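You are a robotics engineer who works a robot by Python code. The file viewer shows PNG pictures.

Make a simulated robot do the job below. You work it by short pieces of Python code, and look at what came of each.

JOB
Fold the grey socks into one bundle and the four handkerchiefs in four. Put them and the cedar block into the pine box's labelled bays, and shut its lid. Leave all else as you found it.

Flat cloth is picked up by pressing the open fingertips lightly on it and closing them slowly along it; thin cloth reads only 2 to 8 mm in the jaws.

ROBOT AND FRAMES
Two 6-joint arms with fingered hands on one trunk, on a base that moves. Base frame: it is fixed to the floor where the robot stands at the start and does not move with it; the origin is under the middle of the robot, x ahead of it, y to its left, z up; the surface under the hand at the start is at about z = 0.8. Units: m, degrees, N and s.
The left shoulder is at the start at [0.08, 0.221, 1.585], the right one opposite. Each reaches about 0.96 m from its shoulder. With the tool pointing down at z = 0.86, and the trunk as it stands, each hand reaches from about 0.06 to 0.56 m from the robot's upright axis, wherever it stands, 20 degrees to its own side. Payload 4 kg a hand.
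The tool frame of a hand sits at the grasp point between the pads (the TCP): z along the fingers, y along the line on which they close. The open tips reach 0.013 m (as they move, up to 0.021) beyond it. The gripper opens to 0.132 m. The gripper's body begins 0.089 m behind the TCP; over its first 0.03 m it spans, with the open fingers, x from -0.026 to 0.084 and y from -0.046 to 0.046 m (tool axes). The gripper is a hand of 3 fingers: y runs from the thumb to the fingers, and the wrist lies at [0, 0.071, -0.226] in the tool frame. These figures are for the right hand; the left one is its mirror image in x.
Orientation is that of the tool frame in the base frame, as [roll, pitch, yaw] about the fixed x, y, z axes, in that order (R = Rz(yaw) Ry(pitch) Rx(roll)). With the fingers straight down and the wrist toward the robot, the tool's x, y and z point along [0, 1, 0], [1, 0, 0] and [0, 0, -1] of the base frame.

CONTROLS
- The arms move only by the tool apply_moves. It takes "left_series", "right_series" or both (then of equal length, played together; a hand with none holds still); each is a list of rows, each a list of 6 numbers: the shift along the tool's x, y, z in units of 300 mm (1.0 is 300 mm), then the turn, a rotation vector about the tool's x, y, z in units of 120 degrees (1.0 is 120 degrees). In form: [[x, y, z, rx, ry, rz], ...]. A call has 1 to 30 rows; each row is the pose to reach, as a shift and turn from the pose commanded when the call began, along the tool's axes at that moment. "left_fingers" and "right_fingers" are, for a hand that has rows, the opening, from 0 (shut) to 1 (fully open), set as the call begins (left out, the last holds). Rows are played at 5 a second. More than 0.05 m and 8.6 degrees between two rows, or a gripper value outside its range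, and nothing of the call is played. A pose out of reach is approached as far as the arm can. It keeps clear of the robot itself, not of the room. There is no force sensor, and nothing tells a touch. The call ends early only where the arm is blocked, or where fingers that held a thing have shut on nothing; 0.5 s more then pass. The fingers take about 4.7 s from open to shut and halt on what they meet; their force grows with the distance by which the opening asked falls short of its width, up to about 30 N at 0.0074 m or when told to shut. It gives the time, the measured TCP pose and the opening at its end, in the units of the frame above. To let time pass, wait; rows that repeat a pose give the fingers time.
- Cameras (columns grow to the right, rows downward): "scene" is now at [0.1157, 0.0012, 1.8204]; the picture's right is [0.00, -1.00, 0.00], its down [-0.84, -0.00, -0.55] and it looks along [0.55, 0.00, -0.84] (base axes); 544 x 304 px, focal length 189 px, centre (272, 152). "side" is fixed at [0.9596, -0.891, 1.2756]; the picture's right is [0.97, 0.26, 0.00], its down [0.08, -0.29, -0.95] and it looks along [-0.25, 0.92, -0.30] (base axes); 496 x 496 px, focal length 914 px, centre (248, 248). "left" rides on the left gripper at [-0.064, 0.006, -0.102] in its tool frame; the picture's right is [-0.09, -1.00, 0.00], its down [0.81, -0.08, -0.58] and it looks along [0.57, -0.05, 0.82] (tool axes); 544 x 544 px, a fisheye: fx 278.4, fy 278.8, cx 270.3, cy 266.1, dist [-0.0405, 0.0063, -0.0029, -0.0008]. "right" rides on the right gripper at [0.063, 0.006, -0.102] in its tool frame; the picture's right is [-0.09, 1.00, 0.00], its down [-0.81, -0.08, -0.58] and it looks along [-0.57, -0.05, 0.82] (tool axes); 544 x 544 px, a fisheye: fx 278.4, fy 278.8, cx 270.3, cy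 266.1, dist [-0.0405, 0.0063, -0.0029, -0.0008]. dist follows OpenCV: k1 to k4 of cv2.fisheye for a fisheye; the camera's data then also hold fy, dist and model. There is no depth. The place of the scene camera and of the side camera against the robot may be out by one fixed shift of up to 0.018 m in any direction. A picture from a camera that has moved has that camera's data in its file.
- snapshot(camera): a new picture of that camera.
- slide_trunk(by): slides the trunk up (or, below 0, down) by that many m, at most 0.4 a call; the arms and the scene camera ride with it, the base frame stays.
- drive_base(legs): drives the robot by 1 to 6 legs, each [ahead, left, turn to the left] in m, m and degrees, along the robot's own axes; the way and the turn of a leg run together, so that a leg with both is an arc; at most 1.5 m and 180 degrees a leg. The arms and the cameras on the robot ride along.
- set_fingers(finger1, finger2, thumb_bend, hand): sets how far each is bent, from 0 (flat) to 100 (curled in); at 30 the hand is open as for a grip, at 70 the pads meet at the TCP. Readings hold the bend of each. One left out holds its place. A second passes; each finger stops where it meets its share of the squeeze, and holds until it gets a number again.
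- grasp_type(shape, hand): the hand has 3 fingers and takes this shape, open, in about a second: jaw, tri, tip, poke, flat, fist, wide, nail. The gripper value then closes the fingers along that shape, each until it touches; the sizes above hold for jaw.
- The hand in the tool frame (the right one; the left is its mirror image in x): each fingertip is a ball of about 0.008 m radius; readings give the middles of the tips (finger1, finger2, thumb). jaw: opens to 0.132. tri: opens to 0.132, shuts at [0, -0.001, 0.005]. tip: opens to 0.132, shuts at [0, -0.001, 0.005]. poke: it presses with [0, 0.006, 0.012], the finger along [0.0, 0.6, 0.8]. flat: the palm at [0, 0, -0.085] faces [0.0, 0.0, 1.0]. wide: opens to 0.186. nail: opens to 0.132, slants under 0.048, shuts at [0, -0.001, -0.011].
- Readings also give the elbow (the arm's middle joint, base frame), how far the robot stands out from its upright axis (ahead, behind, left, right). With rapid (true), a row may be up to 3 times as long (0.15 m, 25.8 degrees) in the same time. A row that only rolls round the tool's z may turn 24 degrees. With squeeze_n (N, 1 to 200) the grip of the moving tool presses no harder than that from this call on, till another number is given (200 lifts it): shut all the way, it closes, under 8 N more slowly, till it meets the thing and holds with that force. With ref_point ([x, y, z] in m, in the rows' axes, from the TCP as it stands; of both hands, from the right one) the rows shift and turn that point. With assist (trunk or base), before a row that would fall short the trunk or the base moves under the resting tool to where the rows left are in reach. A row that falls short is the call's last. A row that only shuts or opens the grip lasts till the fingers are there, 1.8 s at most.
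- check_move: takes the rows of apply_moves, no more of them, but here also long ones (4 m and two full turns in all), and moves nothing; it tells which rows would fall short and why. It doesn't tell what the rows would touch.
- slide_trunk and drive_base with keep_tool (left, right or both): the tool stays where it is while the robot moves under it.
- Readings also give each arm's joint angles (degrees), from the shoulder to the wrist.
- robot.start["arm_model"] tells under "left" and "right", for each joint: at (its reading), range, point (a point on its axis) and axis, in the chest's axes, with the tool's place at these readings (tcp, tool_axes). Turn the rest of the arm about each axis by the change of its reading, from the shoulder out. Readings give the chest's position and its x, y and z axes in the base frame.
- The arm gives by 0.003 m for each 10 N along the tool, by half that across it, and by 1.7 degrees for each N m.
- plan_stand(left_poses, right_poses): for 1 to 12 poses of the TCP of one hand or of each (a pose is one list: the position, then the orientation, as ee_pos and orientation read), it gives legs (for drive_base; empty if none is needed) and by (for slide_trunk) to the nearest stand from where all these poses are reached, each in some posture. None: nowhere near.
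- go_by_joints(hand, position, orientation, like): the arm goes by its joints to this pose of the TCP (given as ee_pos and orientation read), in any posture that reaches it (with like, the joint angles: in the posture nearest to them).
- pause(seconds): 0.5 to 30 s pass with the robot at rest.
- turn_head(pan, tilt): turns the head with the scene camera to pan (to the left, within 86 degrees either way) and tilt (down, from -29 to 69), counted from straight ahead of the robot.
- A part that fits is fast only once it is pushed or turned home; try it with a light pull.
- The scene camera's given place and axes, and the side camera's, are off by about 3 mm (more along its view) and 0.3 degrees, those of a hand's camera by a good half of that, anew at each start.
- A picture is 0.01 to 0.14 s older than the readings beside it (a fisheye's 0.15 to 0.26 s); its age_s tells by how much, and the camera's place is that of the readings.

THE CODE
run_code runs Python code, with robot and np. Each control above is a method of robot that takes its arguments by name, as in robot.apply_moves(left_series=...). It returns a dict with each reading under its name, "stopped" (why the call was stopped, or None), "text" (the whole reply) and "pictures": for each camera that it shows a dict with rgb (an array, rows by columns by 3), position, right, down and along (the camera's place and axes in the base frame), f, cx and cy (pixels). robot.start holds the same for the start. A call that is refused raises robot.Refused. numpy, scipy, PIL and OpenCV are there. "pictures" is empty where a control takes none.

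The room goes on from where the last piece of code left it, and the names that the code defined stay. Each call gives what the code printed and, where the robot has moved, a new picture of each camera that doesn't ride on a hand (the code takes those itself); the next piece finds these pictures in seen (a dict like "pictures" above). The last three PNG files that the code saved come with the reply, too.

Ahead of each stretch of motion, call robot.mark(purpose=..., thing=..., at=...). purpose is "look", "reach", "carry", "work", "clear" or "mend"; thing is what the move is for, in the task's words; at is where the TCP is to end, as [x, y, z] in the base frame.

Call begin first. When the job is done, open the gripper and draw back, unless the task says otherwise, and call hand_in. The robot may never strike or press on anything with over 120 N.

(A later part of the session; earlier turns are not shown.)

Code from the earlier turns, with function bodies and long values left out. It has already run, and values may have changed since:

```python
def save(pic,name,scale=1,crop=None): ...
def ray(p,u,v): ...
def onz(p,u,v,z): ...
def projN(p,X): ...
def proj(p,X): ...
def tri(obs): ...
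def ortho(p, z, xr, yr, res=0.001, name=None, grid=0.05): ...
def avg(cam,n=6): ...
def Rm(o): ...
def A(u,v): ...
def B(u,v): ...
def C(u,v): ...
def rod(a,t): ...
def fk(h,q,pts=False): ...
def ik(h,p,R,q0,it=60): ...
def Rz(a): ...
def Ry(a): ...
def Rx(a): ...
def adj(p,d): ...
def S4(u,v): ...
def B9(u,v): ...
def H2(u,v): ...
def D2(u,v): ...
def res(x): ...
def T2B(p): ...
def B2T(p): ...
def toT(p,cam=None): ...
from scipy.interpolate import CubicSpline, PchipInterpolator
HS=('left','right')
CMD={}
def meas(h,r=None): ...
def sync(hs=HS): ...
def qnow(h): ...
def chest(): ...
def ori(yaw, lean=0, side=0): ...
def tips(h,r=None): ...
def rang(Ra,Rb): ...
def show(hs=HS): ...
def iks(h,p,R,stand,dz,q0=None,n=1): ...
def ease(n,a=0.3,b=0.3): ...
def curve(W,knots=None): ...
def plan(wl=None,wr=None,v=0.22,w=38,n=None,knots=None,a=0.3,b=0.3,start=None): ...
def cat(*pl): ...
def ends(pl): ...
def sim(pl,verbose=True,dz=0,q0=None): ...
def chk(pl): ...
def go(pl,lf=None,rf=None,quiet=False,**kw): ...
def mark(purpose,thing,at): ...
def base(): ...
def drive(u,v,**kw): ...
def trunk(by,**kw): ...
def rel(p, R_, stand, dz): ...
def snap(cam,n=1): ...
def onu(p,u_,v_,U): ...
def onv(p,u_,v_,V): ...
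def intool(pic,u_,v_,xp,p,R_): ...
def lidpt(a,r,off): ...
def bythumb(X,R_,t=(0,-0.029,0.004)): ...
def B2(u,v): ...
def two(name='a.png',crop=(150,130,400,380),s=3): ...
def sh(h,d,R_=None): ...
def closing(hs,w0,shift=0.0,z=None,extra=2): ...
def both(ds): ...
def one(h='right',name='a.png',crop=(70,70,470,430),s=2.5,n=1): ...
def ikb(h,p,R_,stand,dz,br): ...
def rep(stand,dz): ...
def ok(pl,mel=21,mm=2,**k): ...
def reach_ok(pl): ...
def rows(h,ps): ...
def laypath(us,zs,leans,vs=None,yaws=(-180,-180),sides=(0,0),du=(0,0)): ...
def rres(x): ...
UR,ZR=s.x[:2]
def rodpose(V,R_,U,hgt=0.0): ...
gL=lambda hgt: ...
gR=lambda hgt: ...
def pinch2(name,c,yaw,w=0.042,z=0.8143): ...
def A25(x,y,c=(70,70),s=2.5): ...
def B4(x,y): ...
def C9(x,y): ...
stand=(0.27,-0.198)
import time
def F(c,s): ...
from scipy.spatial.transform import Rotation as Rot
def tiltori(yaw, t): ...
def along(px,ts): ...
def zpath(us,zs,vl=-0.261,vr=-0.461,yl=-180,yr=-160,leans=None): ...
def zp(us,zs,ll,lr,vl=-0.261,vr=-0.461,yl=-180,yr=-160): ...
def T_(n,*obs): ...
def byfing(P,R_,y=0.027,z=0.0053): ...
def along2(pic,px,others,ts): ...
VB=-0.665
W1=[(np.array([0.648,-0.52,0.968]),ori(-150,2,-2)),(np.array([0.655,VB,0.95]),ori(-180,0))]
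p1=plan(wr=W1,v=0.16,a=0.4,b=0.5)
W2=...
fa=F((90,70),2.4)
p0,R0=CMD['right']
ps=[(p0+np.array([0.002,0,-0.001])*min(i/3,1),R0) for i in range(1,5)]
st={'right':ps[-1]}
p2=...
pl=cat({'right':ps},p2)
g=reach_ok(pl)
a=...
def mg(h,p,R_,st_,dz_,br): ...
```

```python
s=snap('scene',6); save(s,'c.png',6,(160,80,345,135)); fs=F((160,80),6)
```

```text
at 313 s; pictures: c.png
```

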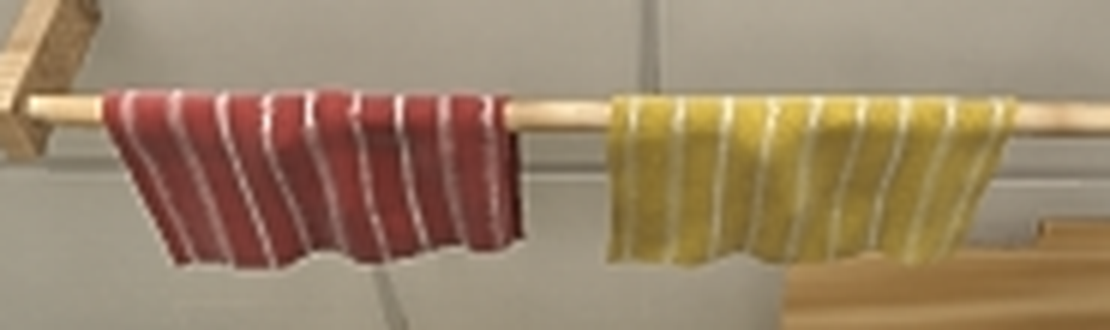

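```python
for p in ((610,105),(1018,108),(103,103),(510,108)): print(onu(s,*fs(*p),0.886).round(3))
cp,cR=chest(); cp=cp+[0,0,0.04]
def q_of(h,p,R_,q0): 
    q,e,m=ik(h,cR.T@(np.array(p)-cp),cR.T@R_,q0); assert e<1e-3; return q
def pose_of(h,q):
    x,R_=fk(h,q); return cp+cR@x,cR@R_
RR=ori(172,14,10); RL=ori(-178,14,-2)
qa=qnow('right')
qe=q_of('right',(0.745,-0.385,1.31),ori(164,20,16),[0,20,130,0,-90,-150]); print(qa,qe.round())
for sgm in np.linspace(0,1,13):
    q=qa+(qe-qa)*sgm; p,R_=pose_of('right',q); x,_,P,AX=fk('right',q,True)
    print(round(sgm,2),p.round(3),'z',R_[:,2].round(2),'wrist',(cp+cR@P[4]).round(3),'cam',(p+R_@[0.084,0,-0.1]).round(3))
```

```text
[ 0.886 -0.172  1.283]
[ 0.886 -0.403  1.284]
[0.886 0.115 1.281]
[ 0.886 -0.115  1.28 ]
[ 34.6   8.6  91.1  37.1 -62.3 128. ] [  -0.   13.  150.   -2. -106. -154.]
0.0 [ 0.823 -0.656  0.986] z [ 0.21 -0.   -0.98] wrist [ 0.708 -0.668  1.192] cam [ 0.816 -0.739  1.087]
0.08 [ 0.847 -0.677  1.027] z [ 0.31 -0.29 -0.91] wrist [ 0.719 -0.649  1.224] cam [ 0.855 -0.714  1.152]
0.17 [ 0.878 -0.683  1.083] z [ 0.48 -0.49 -0.73] wrist [ 0.727 -0.628  1.256] cam [ 0.883 -0.667  1.213]
0.25 [ 0.91  -0.669  1.147] z [ 0.68 -0.54 -0.49] wrist [ 0.731 -0.606  1.287] cam [ 0.895 -0.606  1.261]
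0.33 [ 0.935 -0.632  1.21 ] z [ 0.86 -0.44 -0.26] wrist [ 0.731 -0.582  1.317] cam [ 0.89  -0.541  1.292]
0.42 [ 0.948 -0.579  1.264] z [ 0.97 -0.22 -0.08] wrist [ 0.727 -0.558  1.346] cam [ 0.87  -0.483  1.306]
0.5 [ 0.945 -0.518  1.303] z [1.   0.06 0.  ] wrist [ 0.72  -0.534  1.374] cam [ 0.84  -0.44   1.308]
0.58 [ 0.926 -0.457  1.326] z [ 0.94  0.34 -0.03] wrist [ 0.708 -0.511  1.4  ] cam [ 0.804 -0.416  1.302]
0.67 [ 0.896 -0.408  1.332] z [ 0.82  0.54 -0.16] wrist [ 0.693 -0.489  1.424] cam [ 0.77  -0.412  1.297]
0.75 [ 0.858 -0.375  1.328] z [ 0.67  0.65 -0.36] wrist [ 0.675 -0.468  1.445] cam [ 0.74  -0.424  1.298]
0.83 [ 0.818 -0.362  1.319] z [ 0.53  0.62 -0.58] wrist [ 0.654 -0.449  1.465] cam [ 0.717 -0.445  1.311]
0.92 [ 0.779 -0.366  1.311] z [ 0.41  0.48 -0.77] wrist [ 0.63  -0.432  1.482] cam [ 0.701 -0.468  1.335]
1.0 [ 0.745 -0.385  1.31 ] z [ 0.34  0.26 -0.9 ] wrist [ 0.604 -0.418  1.497] cam [ 0.689 -0.486  1.37 ]
at 313 s; pictures: none, as the robot has not moved
```

```python
def best(h,p,st_,dz_,yaws,leans,sides):
    out=[]
    for y in yaws:
        for l_ in leans:
            for sd in sides:
                m,q=ikb(h,p,ori(y,l_,sd),st_,dz_,-1)
                if q is not None: out.append((int(m),y,l_,sd))
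    return sorted(out)[::-1][:2]
for dz_ in (-0.05,0.03):
  print('dz',dz_)
  for nm,h,V in (('yellow','right',-0.372),('yellow','left',-0.204),('red','right',-0.083),('red','left',0.083)):
    sg=1 if h=='right' else -1
    print(nm,h)
    for u,z in ((0.889,1.33),(0.84,1.385),(0.80,1.33),(0.78,1.25),(0.76,1.15),(0.69,0.95),(0.574,0.822)):
        print('   ',u,z,best(h,(u,V,z),stand,dz_,[sg*178,sg*168,sg*155],(0,12,25,40),(0,sg*12,sg*25)))
```

```text
dz -0.05
yellow right
    0.889 1.33 [(20, 155, 25, 12), (19, 168, 25, 25)]
    0.84 1.385 [(9, 178, 25, 25), (9, 168, 25, 25)]
    0.8 1.33 [(8, 178, 12, 25), (5, 155, 25, 0)]
    0.78 1.25 [(10, 155, 12, 0), (9, 178, 12, 25)]
    0.76 1.15 [(18, 155, 0, 25), (16, 155, 0, 12)]
    0.69 0.95 [(35, 155, 40, 0), (34, 155, 0, 0)]
    0.574 0.822 [(38, 155, 0, 0), (37, 168, 0, 0)]
yellow left
    0.889 1.33 [(29, -155, 40, 0), (25, -155, 40, -12)]
    0.84 1.385 [(20, -155, 40, 0), (17, -155, 40, -12)]
    0.8 1.33 [(16, -155, 40, 0), (16, -168, 25, 0)]
    0.78 1.25 [(20, -155, 25, 0), (18, -155, 40, 0)]
    0.76 1.15 [(26, -155, 40, 0), (25, -155, 25, 0)]
    0.69 0.95 [(48, -168, 40, -12), (48, -178, 40, 0)]
    0.574 0.822 [(50, -155, 0, -12), (50, -178, 0, 0)]
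red right
    0.889 1.33 [(37, 168, 40, 12), (35, 178, 25, 25)]
    0.84 1.385 [(29, 168, 40, 12), (27, 178, 40, 12)]
    0.8 1.33 [(29, 168, 40, 0), (26, 155, 40, 0)]
    0.78 1.25 [(31, 168, 40, 0), (29, 178, 40, 0)]
    0.76 1.15 [(39, 168, 40, 0), (37, 178, 40, 0)]
    0.69 0.95 [(50, 178, 25, 25), (50, 178, 12, 12)]
    0.574 0.822 [(49, 178, 0, 25), (48, 168, 0, 25)]
red left
    0.889 1.33 [(21, -155, 25, -25), (17, -155, 25, -12)]
    0.84 1.385 [(13, -168, 25, -25), (11, -178, 25, -25)]
    0.8 1.33 [(8, -178, 12, -25), (7, -155, 25, -25)]
    0.78 1.25 [(12, -155, 12, -25), (10, -155, 12, -12)]
    0.76 1.15 [(13, -155, 12, -25), (12, -155, 25, -25)]
    0.69 0.95 [(32, -155, 40, 0), (24, -155, 25, 0)]
    0.574 0.822 [(16, -155, 12, 0), (16, -155, 0, 0)]
dz 0.03
yellow right
    0.889 1.33 [(22, 155, 25, 25), (22, 155, 25, 12)]
    0.84 1.385 [(13, 178, 12, 25), (12, 168, 12, 25)]
    0.8 1.33 [(13, 155, 12, 25), (13, 155, 12, 0)]
    0.78 1.25 [(15, 155, 12, 0), (15, 155, 0, 25)]
    0.76 1.15 [(24, 155, 0, 0), (23, 155, 40, 0)]
    0.69 0.95 [(46, 155, 12, 0), (44, 155, 12, 12)]
    0.574 0.822 [(44, 155, 0, 0), (43, 168, 0, 0)]
yellow left
    0.889 1.33 [(33, -155, 40, 0), (31, -168, 40, 0)]
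    0.84 1.385 [(22, -155, 40, 0), (20, -168, 40, 0)]
    0.8 1.33 [(22, -155, 25, 0), (21, -168, 25, 0)]
    0.78 1.25 [(26, -155, 25, 0), (25, -155, 40, 0)]
    0.76 1.15 [(36, -155, 40, 0), (35, -168, 40, 0)]
    0.69 0.95 [(56, -178, 12, 0), (55, -155, 12, -12)]
    0.574 0.822 [(54, -155, 0, -12), (54, -168, 0, -12)]
red right
    0.889 1.33 [(44, 168, 40, 0), (41, 168, 40, 12)]
    0.84 1.385 [(35, 168, 40, 0), (31, 168, 40, 12)]
    0.8 1.33 [(34, 168, 40, 0), (32, 178, 40, 0)]
    0.78 1.25 [(38, 168, 40, 0), (37, 178, 40, 0)]
    0.76 1.15 [(47, 178, 40, 0), (45, 178, 25, 0)]
    0.69 0.95 [(63, 168, 0, 25), (58, 178, 12, 25)]
    0.574 0.822 [(46, 178, 0, 25), (46, 168, 0, 25)]
red left
    0.889 1.33 [(23, -155, 25, -25), (20, -155, 12, -25)]
    0.84 1.385 [(14, -155, 25, -25), (13, -168, 25, -25)]
    0.8 1.33 [(13, -155, 12, -25), (12, -155, 12, -12)]
    0.78 1.25 [(15, -155, 12, -25), (13, -155, 25, -25)]
    0.76 1.15 [(21, -155, 40, 0), (17, -155, 25, 0)]
    0.69 0.95 [(40, -155, 25, 0), (23, -155, 12, 0)]
    0.574 0.822 [(39, -155, 12, 0), (25, -155, 0, 0)]
at 313 s; pictures: none, as the robot has not moved
```

```python
from scipy.interpolate import CubicSpline
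DZ=0.055
cp,cR=chest(); cp=cp+[0,0,DZ]
VL,VR=-0.204,-0.372
qe=q_of('right',(0.80,VR-0.004,1.315),ori(164,14,14),[0,20,130,0,-90,-150]); print(qe.round())
Qv=np.array([qa,[34,-4,116,28,-84,92],[27,-8,133,14,-103,0],[12,4,139,3,-104,-95],qe])
kn=[0,0.16,0.45,0.76,1]
cs=PchipInterpolator(kn,Qv)
def jpath(n,a=0.2,b=0.25): return [pose_of('right',cs(t)) for t in ease(n,a,b)]
for n in range(16,60):
    ps=jpath(n); q_=[pose_of('right',qa)]+ps
    mr=max(rang(q_[i][1],q_[i+1][1]) for i in range(n)); mp=max(np.linalg.norm(q_[i][0]-q_[i+1][0]) for i in range(n))
    if n in (20,24,28,30,40,46): print(n,round(mr,1),round(mp,3))
for t in np.linspace(0,1,15):
    q=cs(t); p,R_=pose_of('right',q); x,_,P,AX=fk('right',q,True)
    print(round(t,2),p.round(3),'z',R_[:,2].round(2),'wrist',(cp+cR@P[4]).round(3),'cam',(p+R_@[0.084,0,-0.1]).round(3),'elbow',(cp+cR@P[2]).round(2))
```

```text
[  -2.   21.  137.   -4. -106. -156.]
20 22.1 0.044
24 18.5 0.037
28 15.8 0.031
30 14.8 0.029
40 11.1 0.022
46 9.6 0.019
0.0 [ 0.823 -0.656  1.001] z [ 0.21 -0.   -0.98] wrist [ 0.708 -0.668  1.207] cam [ 0.816 -0.739  1.102] elbow [ 0.42 -0.47  1.19]
0.07 [ 0.769 -0.649  1.02 ] z [ 0.17 -0.19 -0.97] wrist [ 0.667 -0.639  1.233] cam [ 0.788 -0.704  1.137] elbow [ 0.39 -0.45  1.18]
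0.14 [ 0.735 -0.651  1.049] z [ 0.21 -0.37 -0.91] wrist [ 0.636 -0.616  1.261] cam [ 0.769 -0.667  1.174] elbow [ 0.36 -0.43  1.17]
0.21 [ 0.732 -0.658  1.084] z [ 0.33 -0.51 -0.8 ] wrist [ 0.622 -0.601  1.286] cam [ 0.766 -0.632  1.208] elbow [ 0.35 -0.42  1.17]
0.29 [ 0.74  -0.649  1.118] z [ 0.51 -0.54 -0.67] wrist [ 0.613 -0.585  1.306] cam [ 0.76  -0.583  1.229] elbow [ 0.34 -0.42  1.17]
0.36 [ 0.755 -0.623  1.147] z [ 0.7  -0.45 -0.55] wrist [ 0.606 -0.569  1.323] cam [ 0.744 -0.53   1.238] elbow [ 0.34 -0.41  1.17]
0.43 [ 0.77  -0.586  1.171] z [ 0.84 -0.27 -0.47] wrist [ 0.604 -0.555  1.336] cam [ 0.721 -0.486  1.239] elbow [ 0.33 -0.41  1.17]
0.5 [ 0.782 -0.545  1.194] z [ 0.91 -0.04 -0.41] wrist [ 0.605 -0.542  1.35 ] cam [ 0.696 -0.457  1.239] elbow [ 0.34 -0.42  1.17]
0.57 [ 0.792 -0.5    1.219] z [ 0.9   0.21 -0.39] wrist [ 0.612 -0.527  1.37 ] cam [ 0.677 -0.443  1.242] elbow [ 0.35 -0.42  1.17]
0.64 [ 0.794 -0.458  1.241] z [ 0.8   0.42 -0.43] wrist [ 0.622 -0.512  1.394] cam [ 0.665 -0.443  1.248] elbow [ 0.37 -0.43  1.18]
0.71 [ 0.791 -0.425  1.255] z [ 0.65  0.55 -0.53] wrist [ 0.634 -0.494  1.417] cam [ 0.663 -0.453  1.258] elbow [ 0.39 -0.43  1.18]
0.79 [ 0.785 -0.404  1.261] z [ 0.49  0.58 -0.66] wrist [ 0.645 -0.476  1.438] cam [ 0.671 -0.468  1.273] elbow [ 0.42 -0.43  1.18]
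0.86 [ 0.783 -0.391  1.271] z [ 0.35  0.52 -0.78] wrist [ 0.657 -0.456  1.46 ] cam [ 0.691 -0.48   1.299] elbow [ 0.45 -0.43  1.19]
0.93 [ 0.788 -0.383  1.289] z [ 0.27  0.39 -0.88] wrist [ 0.669 -0.432  1.487] cam [ 0.72  -0.484  1.337] elbow [ 0.48 -0.43  1.2 ]
1.0 [ 0.8   -0.376  1.315] z [ 0.24  0.23 -0.94] wrist [ 0.679 -0.406  1.516] cam [ 0.753 -0.476  1.384] elbow [ 0.52 -0.41  1.21]
at 313 s; pictures: none, as the robot has not moved
```

```python
mark('reach','yellow handkerchief',(0.889,VR,1.30))
trunk(DZ)
cp,cR=chest(); qa=qnow('right'); 
qe=q_of('right',(0.80,VR-0.004,1.315),ori(164,14,14),qe)
Qv=np.array([qa,[34,-4,116,28,-84,92],[27,-8,133,14,-103,0],[12,4,139,3,-104,-95],qe]); cs=PchipInterpolator(kn,Qv)
n=24
psr=jpath(n,0.2,0.12)
off=CMD['right'][0]-pose_of('right',qa)[0]; print('model offset',off.round(4))
psr=[(p+off*max(0,1-(i+1)/8),R_) for i,(p,R_) in enumerate(psr)]
pll=plan(wl=[(np.array([0.70,-0.13,1.13]),ori(-170,12,-3)),(np.array([0.77,-0.185,1.25]),ori(-172,15,-4)),(np.array([0.80,VL,1.315]),ori(-174,15,-4))],n=n,a=0.3,b=0.12)
p1={'left':pll['left'],'right':psr}
st={h:p1[h][-1] for h in HS}
RR=ori(172,14,10); RL=ori(-178,14,-2); U=0.889
p2=plan(wl=[(np.array([0.845,VL,1.326]),RL),rodpose(VL,RL,U,0.022)],wr=[(np.array([0.845,VR-0.004,1.328]),ori(168,14,12)),rodpose(VR,RR,U,0.022)],start=st,n=6,a=0.0,b=0.6)
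pl=cat(p1,p2)
g=reach_ok(pl); print(len(pl['right']),g,ok(pl))
if g:
    go(pl,lf=0.036,rf=0.036,rapid=True)
    a,b=two('a.png',(150,130,400,380),3)
    d=snap('side',2); save(d,'b.png',3,(250,0,496,170))
```

```text
t 314.6 stopped None base [ 0.2698 -0.1976] 0.18 chest z 1.5507
left p [ 0.6299 -0.0402  1.004 ] err mm [0. 0. 0.] deg 0.00 w 0.0317 bend [61.0, 61.0, 60.0] q [ -21.7  -28.1  127.7  -24.7  -60.4 -143.3]
   tips [[0.6059, -0.033, 0.9957], [0.6101, -0.0562, 0.9966], [0.6537, -0.0365, 1.0022]] tool [[-0.0114, 0.0231, 0.0058], [0.0121, 0.0229, 0.0054], [0.0004, -0.0238, 0.0042]]
right p [ 0.8256 -0.6564  0.9992] err mm [0. 0. 0.] deg 0.00 w 0.0258 bend [62.0, 62.0, 62.0] q [ 34.7   8.6  91.2  37.1 -62.5 128. ]
   tips [[0.8088, -0.6714, 0.9911], [0.8048, -0.6479, 0.9896], [0.8479, -0.6528, 1.0001]] tool [[0.0116, 0.0205, 0.0045], [-0.0123, 0.0205, 0.0051], [0.0004, -0.0223, 0.0037]]
model offset [ 0.0032  0.0004 -0.0013]
sim left n 30 margin 10 (25, array([ -31.,   31.,  119.,  -25., -100., -162.])) max joint step 3 err 0.0001 end [ -28.   32.  111.  -22.  -92. -160.]
sim right n 30 margin 8 (29, array([  -3.,   26.,  122.,   -1.,  -95., -164.])) max joint step 16 err 0.0001 end [  -3.   26.  122.   -1.  -95. -164.]
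30 True True
t 322.1 stopped None base [ 0.2698 -0.1976] 0.18 chest z 1.5507
left p [ 0.882  -0.2031  1.3028] err mm [-0.6  0.   0.9] deg 0.34 w 0.0372 bend [59.0, 59.0, 59.0] q [ -28.7   31.6  112.4  -23.2  -93.1 -160.6]
   tips [[0.8571, -0.1924, 1.2908], [0.8581, -0.2163, 1.2913], [0.9086, -0.2026, 1.3047]] tool [[-0.0119, 0.0266, 0.0052], [0.012, 0.0265, 0.0057], [0.0005, -0.0263, 0.0047]]
right p [ 0.8823 -0.3766  1.302 ] err mm [-0.3 -0.1  0.5] deg 0.22 w 0.0355 bend [59.0, 59.0, 59.0] q [  -2.5   25.8  123.3   -1.2  -95.4 -164.3]
   tips [[0.8575, -0.383, 1.2883], [0.8606, -0.3594, 1.294], [0.9091, -0.3804, 1.3039]] tool [[0.0124, 0.0255, 0.0059], [-0.012, 0.0256, 0.0053], [-0.0003, -0.0268, 0.0041]]
at 322 s; pictures: scene, side, a.png, b.png
```

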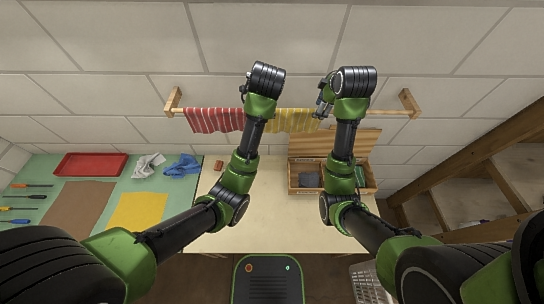

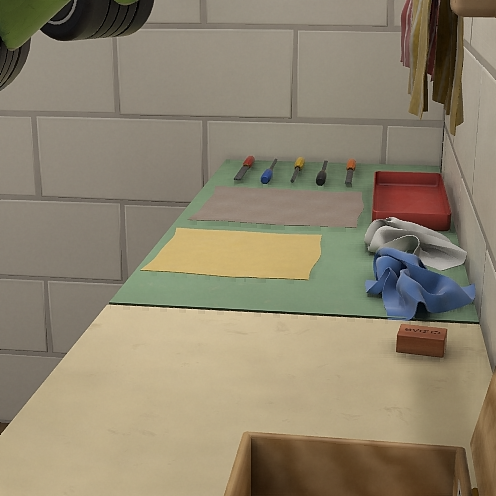

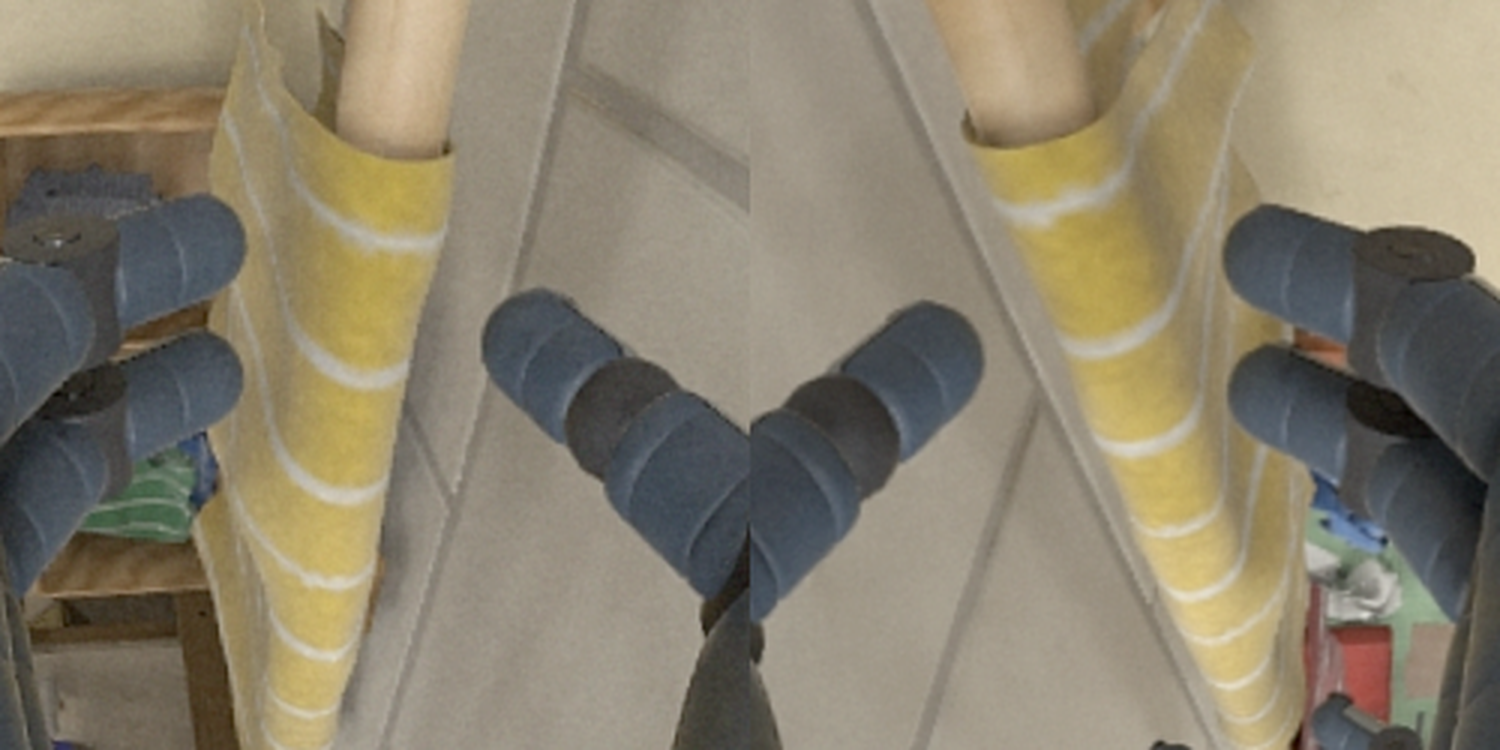

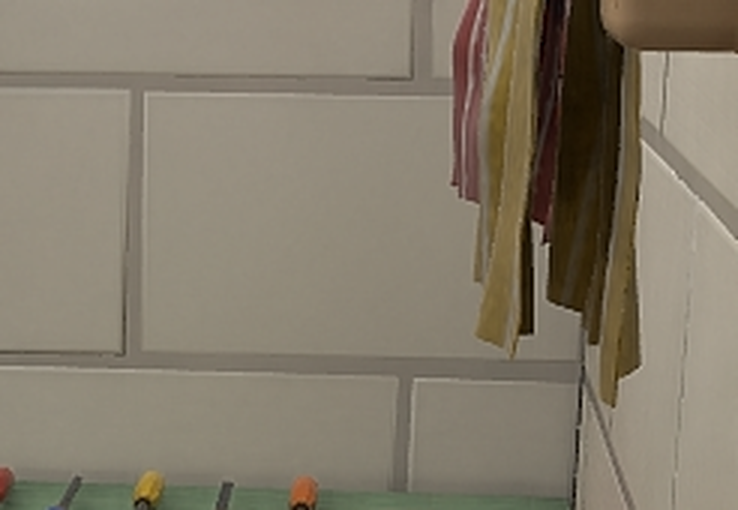

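```python
f3=F((150,130),3)
def rodu(pic,p1,p2):
    o,d1=ray(pic,*f3(*p1)); _,d2=ray(pic,*f3(*p2))
    a1=np.arctan2(d1[0],-d1[2]); a2=np.arctan2(d2[0],-d2[2]); am=(a1+a2)/2
    return round(o[0]+np.tan(am)*(o[2]-ZR),4), round(2*np.sin(abs(a1-a2)/2)*(o[2]-ZR)/np.cos(am),4)
print('left',rodu(a,(341,70),(458,70)),'edge v',onz(a,*f3(400,158),ZR+0.0105).round(3))
print('right',rodu(b,(948-750,60),(1073-750,60)),'edge v',onz(b,*f3(1030-750,146),ZR+0.0105).round(3))
print(CMD['left'][0],CMD['right'][0])
```

```text
left (np.float64(0.8886), np.float64(0.0178)) edge v [ 0.887 -0.177  1.287]
right (np.float64(0.8926), np.float64(0.0172)) edge v [ 0.89  -0.405  1.287]
[ 0.88258907 -0.20310263  1.30186273] [ 0.88258907 -0.37646499  1.30148776]
at 322 s; pictures: none, as the robot has not moved
```

```python
UL,UR=0.889,0.891
pl=plan(wl=[rodpose(VL,RL,UL,-0.003)],wr=[rodpose(VR,RR,UR,-0.003)],v=0.05,a=0.3,b=0.5)
assert reach_ok(pl)
mark('reach','yellow handkerchief',pl['right'][-1][0]); go(pl,quiet=True)
hs_=[-0.003]*4+list(np.linspace(-0.001,0.010,7))+list(np.linspace(0.011,0.019,8))+[0.020]
pl={'left':[rodpose(VL,RL,UL,h_) for h_ in hs_],'right':[rodpose(VR,RR,UR,h_) for h_ in hs_]}
a0,b0=two('b.png',(150,130,400,380),3)
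mark('work','yellow handkerchief',pl['right'][-1][0]); go(pl,lf=0,rf=0,squeeze_n=8)
a,b=two('a.png',(150,130,400,380),3)
```

```text
t 330.0 stopped None base [ 0.2699 -0.1977] 0.18 chest z 1.5507
left p [ 0.8819 -0.2035  1.3015] err mm [-1.1 -0.3  1.6] deg 0.34 w 0.0053 bend [71.0, 71.0, 67.0] q [ -28.7   31.5  112.1  -23.1  -92.8 -160.5]
   tips [[0.8765, -0.1918, 1.296], [0.8785, -0.2162, 1.2969], [0.8922, -0.2031, 1.3015]] tool [[-0.012, 0.0061, 0.0037], [0.0124, 0.005, 0.004], [0.0, -0.0099, 0.0025]]
right p [ 0.8845 -0.3753  1.3037] err mm [-0.5  0.8  4.1] deg 0.51 w 0.0006 bend [70.0, 70.0, 73.0] q [  -2.6   26.1  122.9   -1.3  -95.  -164.2]
   tips [[0.8772, -0.3841, 1.2934], [0.879, -0.3623, 1.3002], [0.8897, -0.3753, 1.303]] tool [[0.0116, 0.0077, 0.0065], [-0.0111, 0.0085, 0.0042], [-0.0006, -0.0048, 0.002]]
at 330 s; pictures: scene, side, b.png, a.png
```

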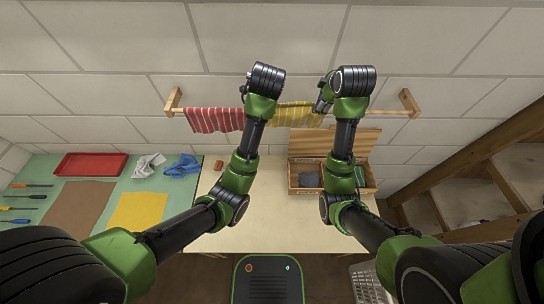

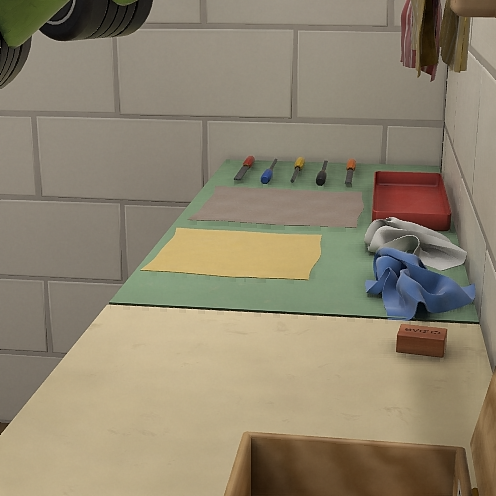

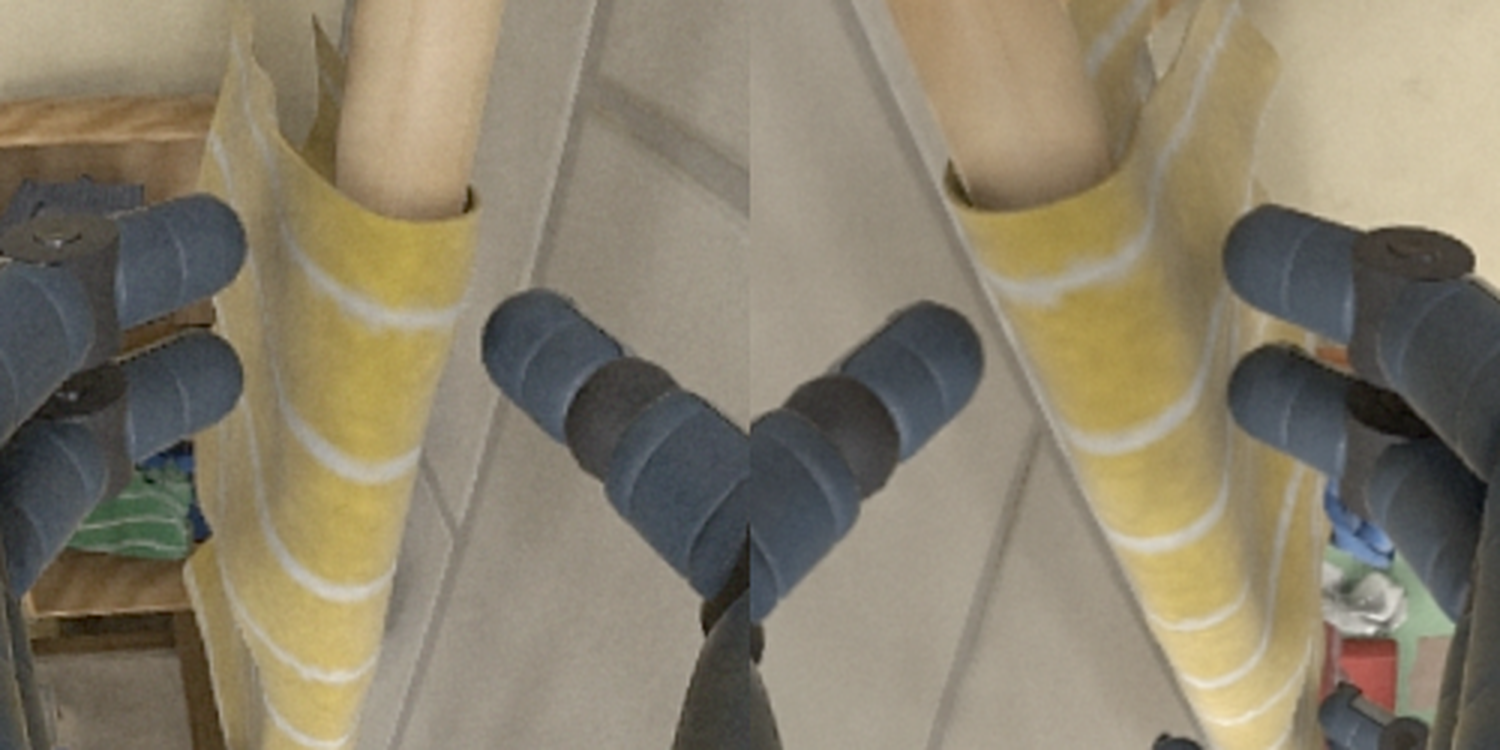

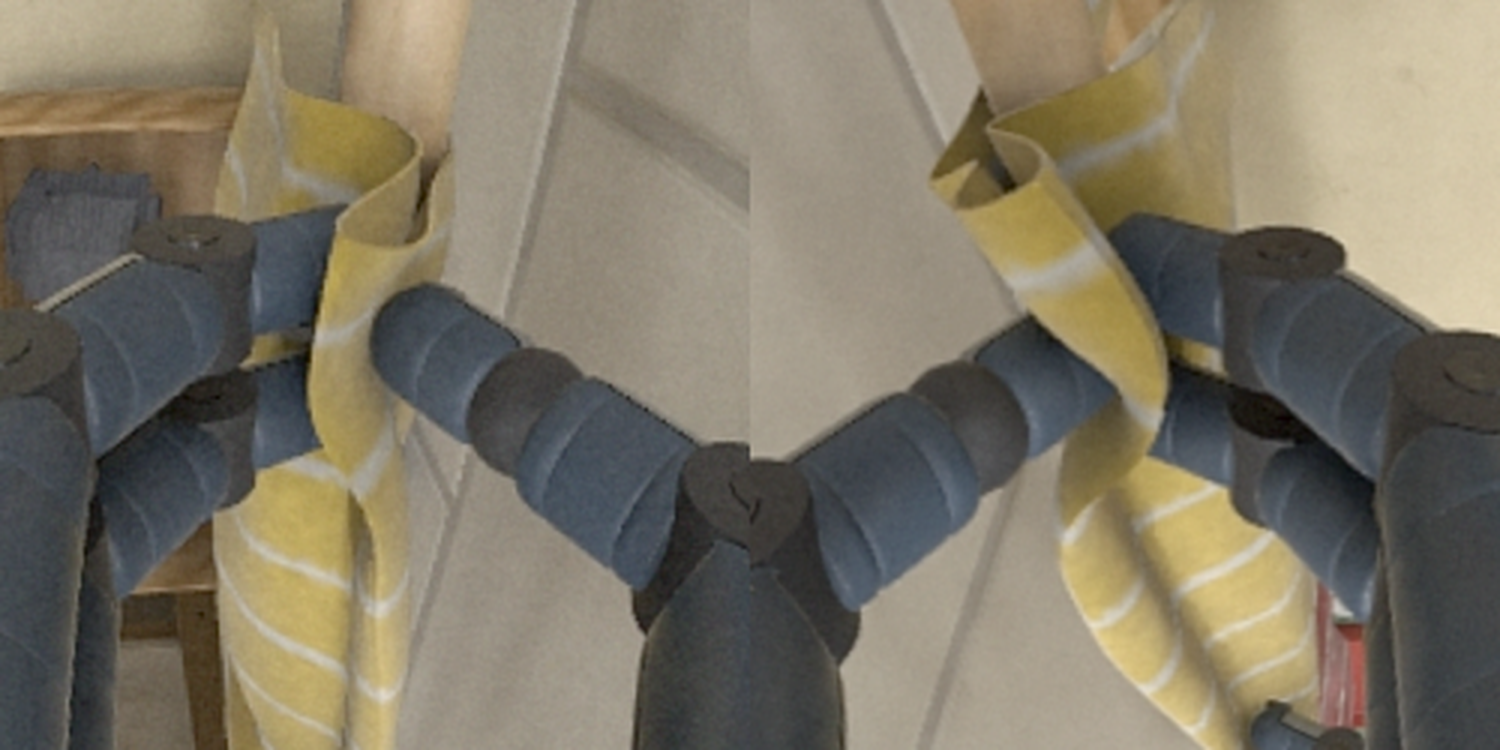

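```python
vl,vr=CMD['left'][0][1],CMD['right'][0][1]
UZ=((0.868,1.352),(0.83,1.398),(0.795,1.345),(0.762,1.19),(0.705,1.03),(0.688,0.95))
oL=((-176,15,-3),(-170,24,-4),(-168,20,-3),(-168,14,0),(-174,6,0),(-180,0,0))
oR=((169,15,14),(168,19,22),(164,13,18),(158,7,10),(160,3,4),(168,0,0))
WL=[(np.array([u,vl,z]),ori(*o)) for (u,z),o in zip(UZ,oL)]; WR=[(np.array([u,vr,z]),ori(*o)) for (u,z),o in zip(UZ,oR)]
p1=plan(wl=WL[:2],wr=WR[:2],v=0.11,a=0.3,b=0.0)
pl=plan(wl=WL,wr=WR,v=0.19,knots=[0,0.12,0.25,0.40,0.62,0.85,1.0],a=0.15,b=0.25)
g=reach_ok(pl); print(len(pl['right']),g,ok(pl))
if g:
    mark('carry','yellow handkerchief',WR[-1][0]); go(pl,lf=0,rf=0,squeeze_n=20)
    time.sleep(1.5)
    a,b=two('a.png',(130,60,420,380),2.4)
    s=snap('scene',2); save(s,'c.png',10,(245,160,335,235))
```

```text
sim left n 25 margin 11 (2, array([ -29.,   35.,  113.,  -23.,  -97., -161.])) max joint step 5 err 0.0001 end [ -40.   -5.  101.  -27.  -66. -136.]
sim right n 25 margin 2 (8, array([   1.,   28.,  138.,    3., -113., -152.])) max joint step 5 err 0.0001 end [ -12.  -16.  112.  -18.  -59. -152.]
25 True True
t 336.4 stopped None base [ 0.2698 -0.1976] 0.18 chest z 1.5507
left p [ 0.6873 -0.2027  0.9508] err mm [-0.7  0.5  0.8] deg 0.36 w 0.0025 bend [72.0, 72.0, 68.0] q [ -40.5   -5.3  102.1  -27.4  -66.5 -135.2]
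   tips [[0.6831, -0.1907, 0.9468], [0.6843, -0.2145, 0.9473], [0.6963, -0.2022, 0.9483]] tool [[-0.012, 0.0042, 0.004], [0.0118, 0.0031, 0.0035], [-0.0004, -0.009, 0.0025]]
right p [ 0.6862 -0.3749  0.9508] err mm [-1.8  1.2  0.8] deg 0.31 w 0.0004 bend [71.0, 71.0, 74.0] q [ -12.3  -16.7  112.5  -17.8  -59.6 -151.4]
   tips [[0.6786, -0.3859, 0.9459], [0.6818, -0.3614, 0.9468], [0.691, -0.3753, 0.9488]] tool [[0.0124, 0.0051, 0.0049], [-0.0123, 0.0072, 0.0041], [-0.0006, -0.0048, 0.002]]
at 336 s; pictures: scene, side, a.png, c.png
```

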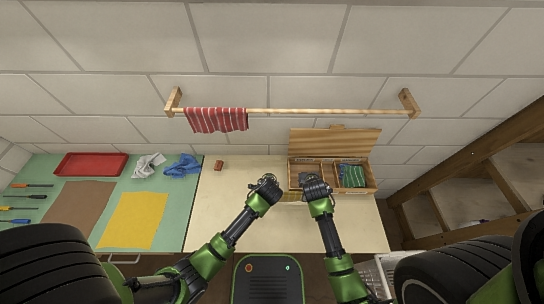

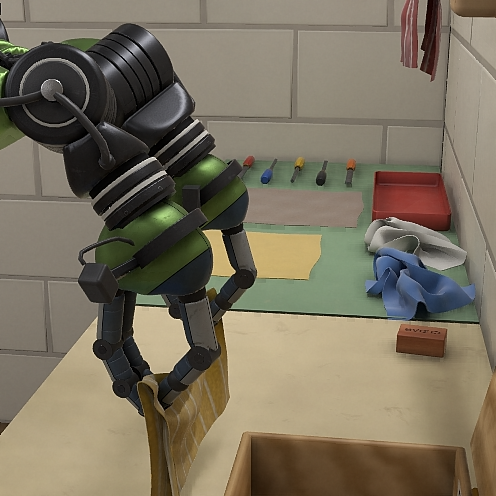

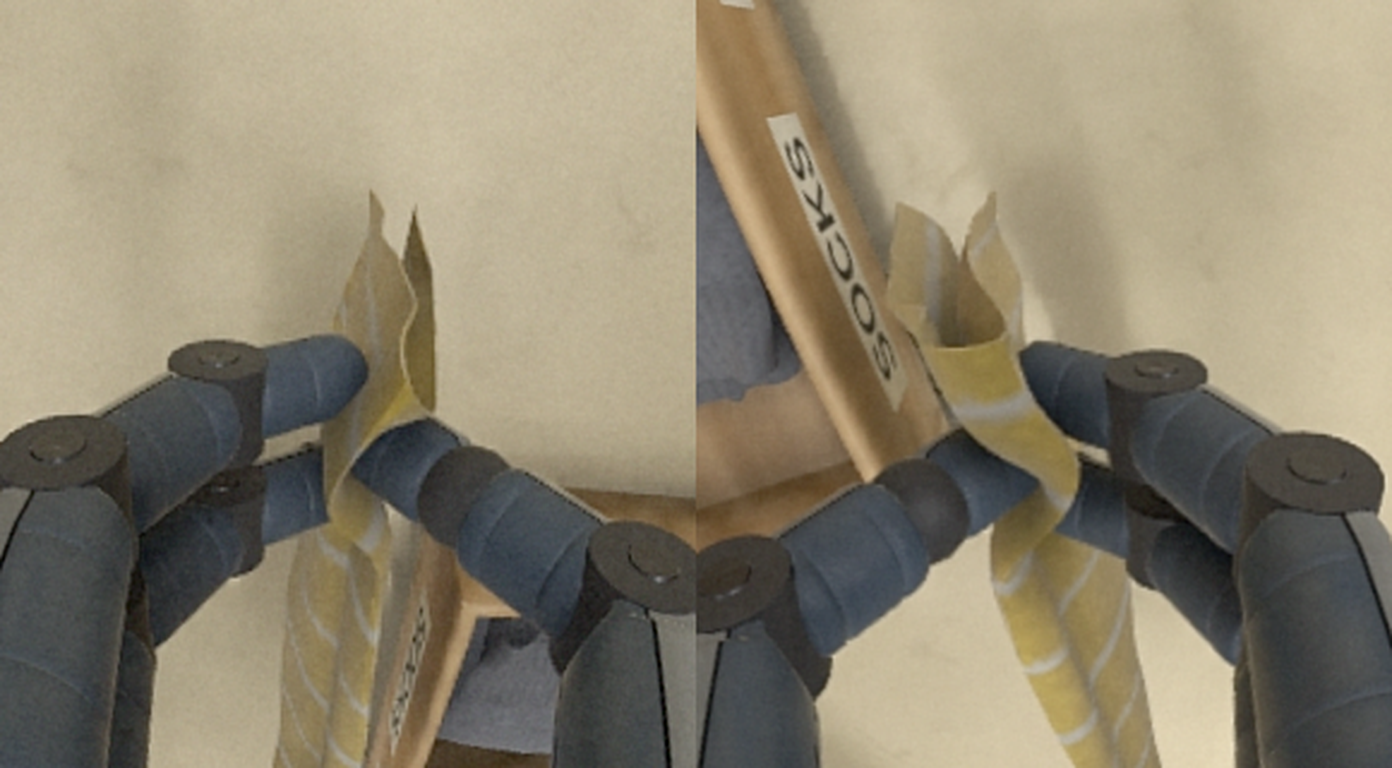

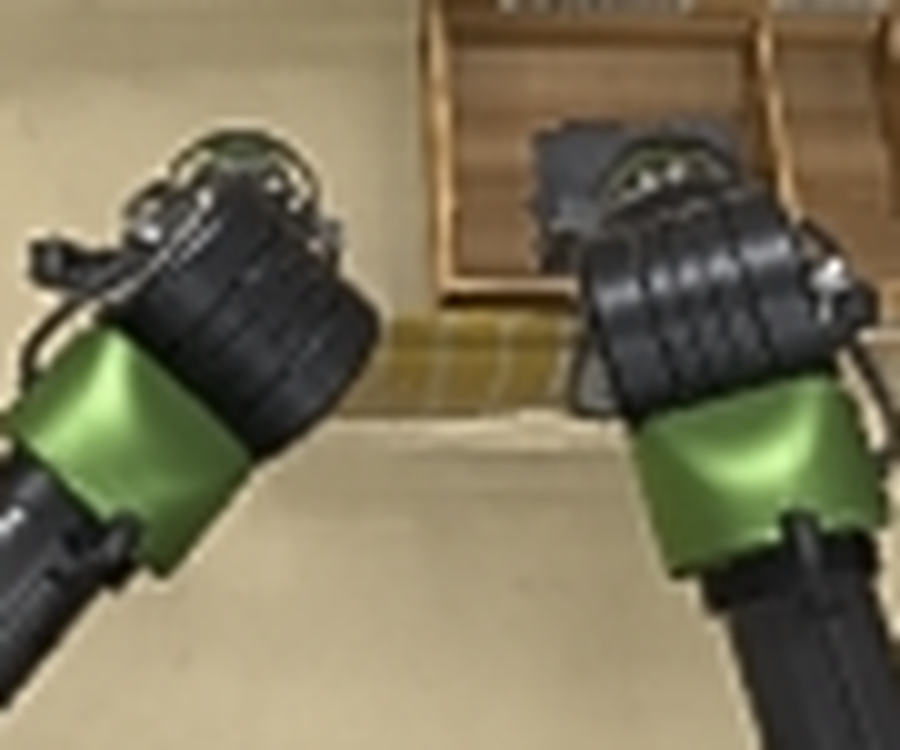

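```python
WL,WR=laypath((0.694,0.662,0.612,0.577),(0.914,0.888,0.853,0.822),(0,0,0,0),vs=(vl+0.001,vr-0.001),yaws=(-180,171))
pl=plan(wl=WL,wr=WR,v=0.09,a=0.25,b=0.3)
g=reach_ok(pl); print(len(pl['right']),g,ok(pl))
if g:
    mark('carry','yellow handkerchief',WR[-1][0]); go(pl)
    a,b=two('a.png',(70,90,470,400),1.9)
    s=snap('scene',3); ortho(s,0.808,(0.50,0.76),(-0.45,-0.13),0.0004,'c.png');
```

```text
sim left n 16 margin 36 (0, array([ -40.,   -5.,  101.,  -27.,  -66., -136.])) max joint step 3 err 0.0001 end [ -55.  -13.   87.  -39.  -56. -108.]
sim right n 16 margin 18 (3, array([ -11.,  -15.,  105.,  -16.,  -53., -154.])) max joint step 2 err 0.0001 end [ -19.  -28.   97.  -30.  -37. -134.]
16 True True
t 340.2 stopped None base [ 0.2698 -0.1976] 0.18 chest z 1.5507
left p [ 0.5768 -0.2014  0.8224] err mm [-0.2  0.8  0.4] deg 0.44 w 0.0025 bend [72.0, 72.0, 68.0] q [ -55.5  -13.    87.3  -40.2  -56.  -106.7]
   tips [[0.5726, -0.1894, 0.8184], [0.5737, -0.2132, 0.8189], [0.5858, -0.201, 0.82]] tool [[-0.012, 0.0042, 0.004], [0.0118, 0.0031, 0.0035], [-0.0004, -0.009, 0.0025]]
right p [ 0.5757 -0.3747  0.8232] err mm [-1.3  2.5  1.2] deg 0.36 w 0.0004 bend [71.0, 71.0, 74.0] q [ -19.2  -28.2   98.1  -29.6  -37.2 -133.3]
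   tips [[0.5687, -0.3861, 0.8182], [0.5705, -0.3614, 0.8192], [0.5805, -0.3748, 0.8212]] tool [[0.0124, 0.0051, 0.0049], [-0.0123, 0.0072, 0.0041], [-0.0006, -0.0048, 0.002]]
at 340 s; pictures: scene, side, a.png, c.png
```

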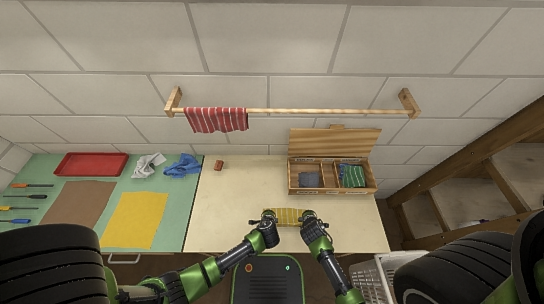

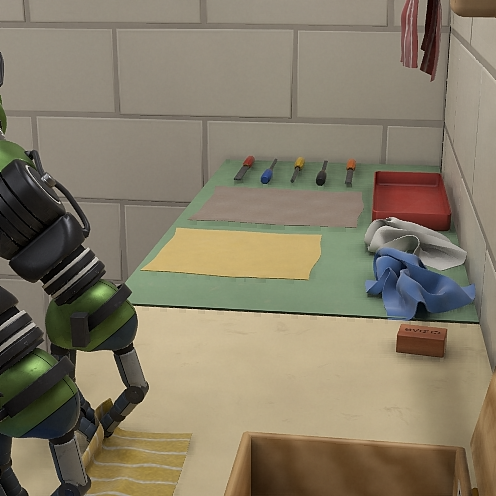

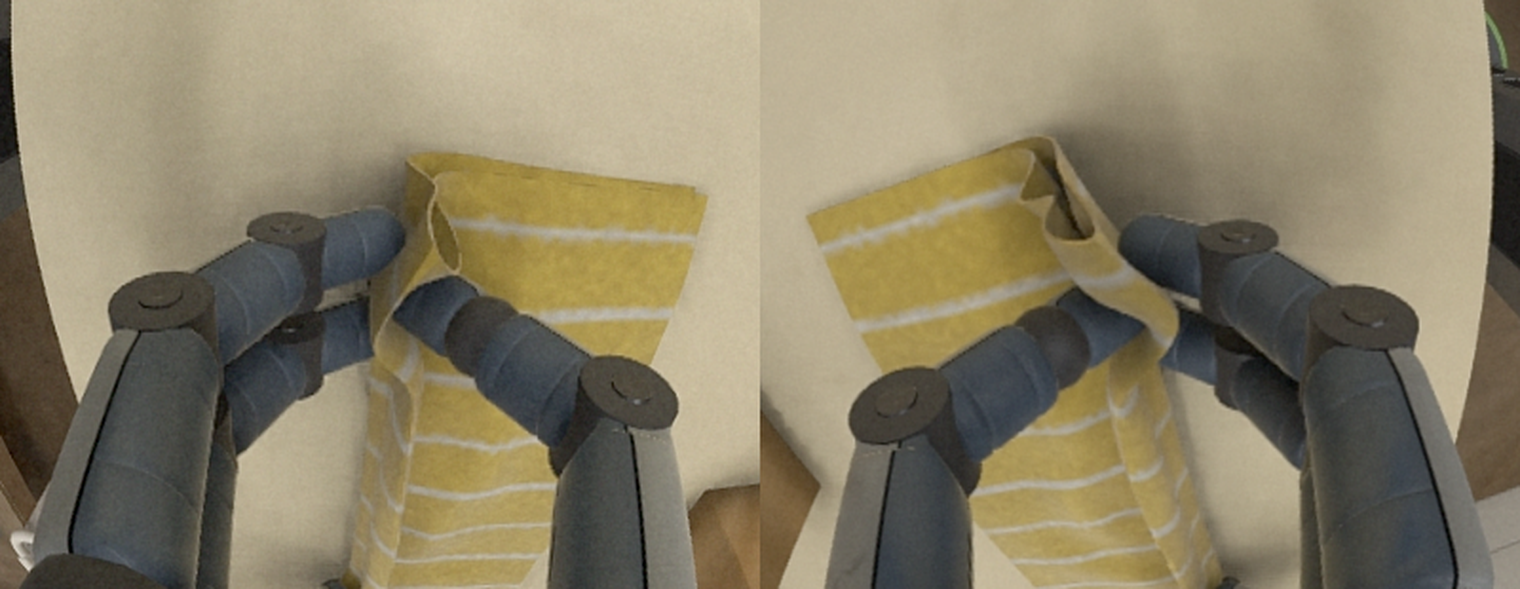

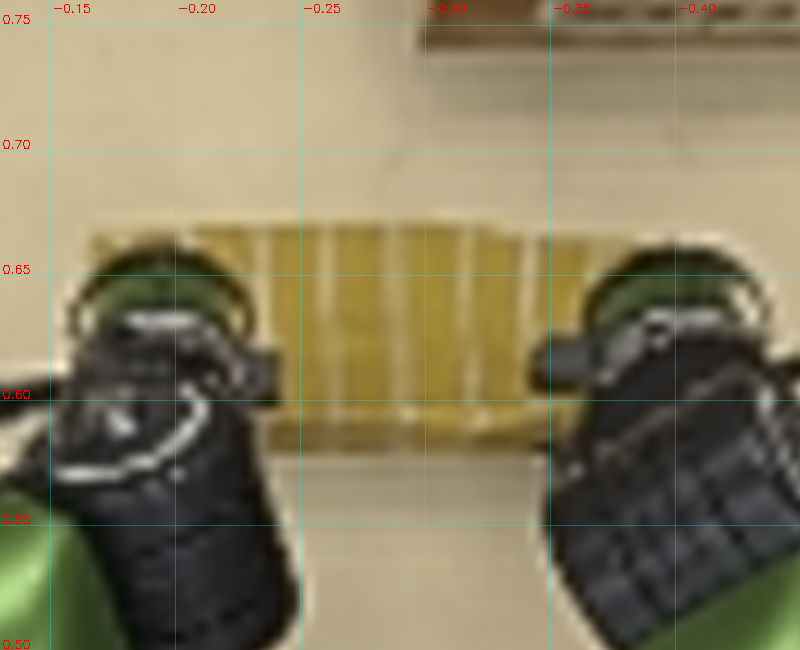

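```python
def release_strip():
    G=dict(CMD); out={}
    W={h:[(G[h][0]+np.array(d),Rot.from_euler('y',l,degrees=True).as_matrix()@G[h][1]) for d,l in (((-0.008,0,0.002),2),((-0.022,0,0.007),5),((-0.038,0,0.014),8))] for h in HS}
    return plan(wl=W['left'],wr=W['right'],n=8,a=0.4,b=0.0)
p1=release_strip(); st={h:p1[h][-1] for h in HS}
p2=plan(wl=[(np.array([0.545,-0.195,0.875]),ori(-178,-6)),(np.array([0.63,-0.04,0.93]),ori(-168,0)),(np.array([0.70,0.07,0.98]),ori(-158,6))],
        wr=[(np.array([0.545,-0.37,0.872]),ori(160,-6)),(np.array([0.585,-0.29,0.885]),ori(122,-2)),(np.array([0.606,-0.215,0.878]),ori(90,0))],start=st,v=0.2,w=40,a=0.2,b=0.35,knots=[0,0.2,0.6,1])
pl=cat(p1,p2)
g=reach_ok(pl); print(len(pl['left']),g,ok(pl))
if g:
    mark('clear','yellow handkerchief',p1['right'][-1][0]); go(p1,lf=0.02,rf=0.02,squeeze_n=200,quiet=True)
    mark('reach','yellow handkerchief',p2['right'][-1][0]); go(p2,lf=0.036,rf=0.028)
    a=one('right','a.png',(50,50,490,410),2.2,n=2)
    s=snap('scene',4); ortho(s,0.808,(0.50,0.76),(-0.45,-0.13),0.0004,'c.png');
    ortho(a,0.806,(0.50,0.72),(-0.45,-0.13),0.0003,'b.png');
```

```text
sim left n 27 margin 13 (26, array([   5.,  -18.,  117.,  -13.,  -55., -159.])) max joint step 8 err 0.0001 end [   5.  -18.  117.  -13.  -55. -159.]
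sim right n 27 margin 2 (26, array([ -47.,    1.,   83.,  -28., -113.,  -48.])) max joint step 8 err 0.0001 end [ -47.    1.   83.  -28. -113.  -48.]
27 True True
t 348.3 stopped None base [ 0.2698 -0.1976] 0.18 chest z 1.5507
left p [0.6999 0.0707 0.9805] err mm [-0.1  0.7  0.5] deg 0.20 w 0.035 bend [59.0, 59.0, 60.0] q [   4.5  -18.5  117.4  -13.4  -55.1 -158.3]
   tips [[0.6719, 0.072, 0.9725], [0.6802, 0.0497, 0.9736], [0.7246, 0.0811, 0.9775]] tool [[-0.012, 0.0261, 0.0051], [0.0118, 0.0267, 0.0048], [-0.0004, -0.0264, 0.0055]]
right p [ 0.6057 -0.214   0.8789] err mm [-0.3  1.   0.9] deg 0.02 w 0.0276 bend [61.0, 62.0, 62.0] q [ -47.2    0.    84.4  -28.4 -113.3  -47.4]
   tips [[0.5938, -0.1919, 0.8735], [0.6182, -0.1918, 0.8734], [0.6056, -0.2366, 0.8744]] tool [[0.0119, 0.0221, 0.0054], [-0.0125, 0.0222, 0.0055], [0.0001, -0.0226, 0.0045]]
at 348 s; pictures: scene, side, a.png, c.png, b.png
```

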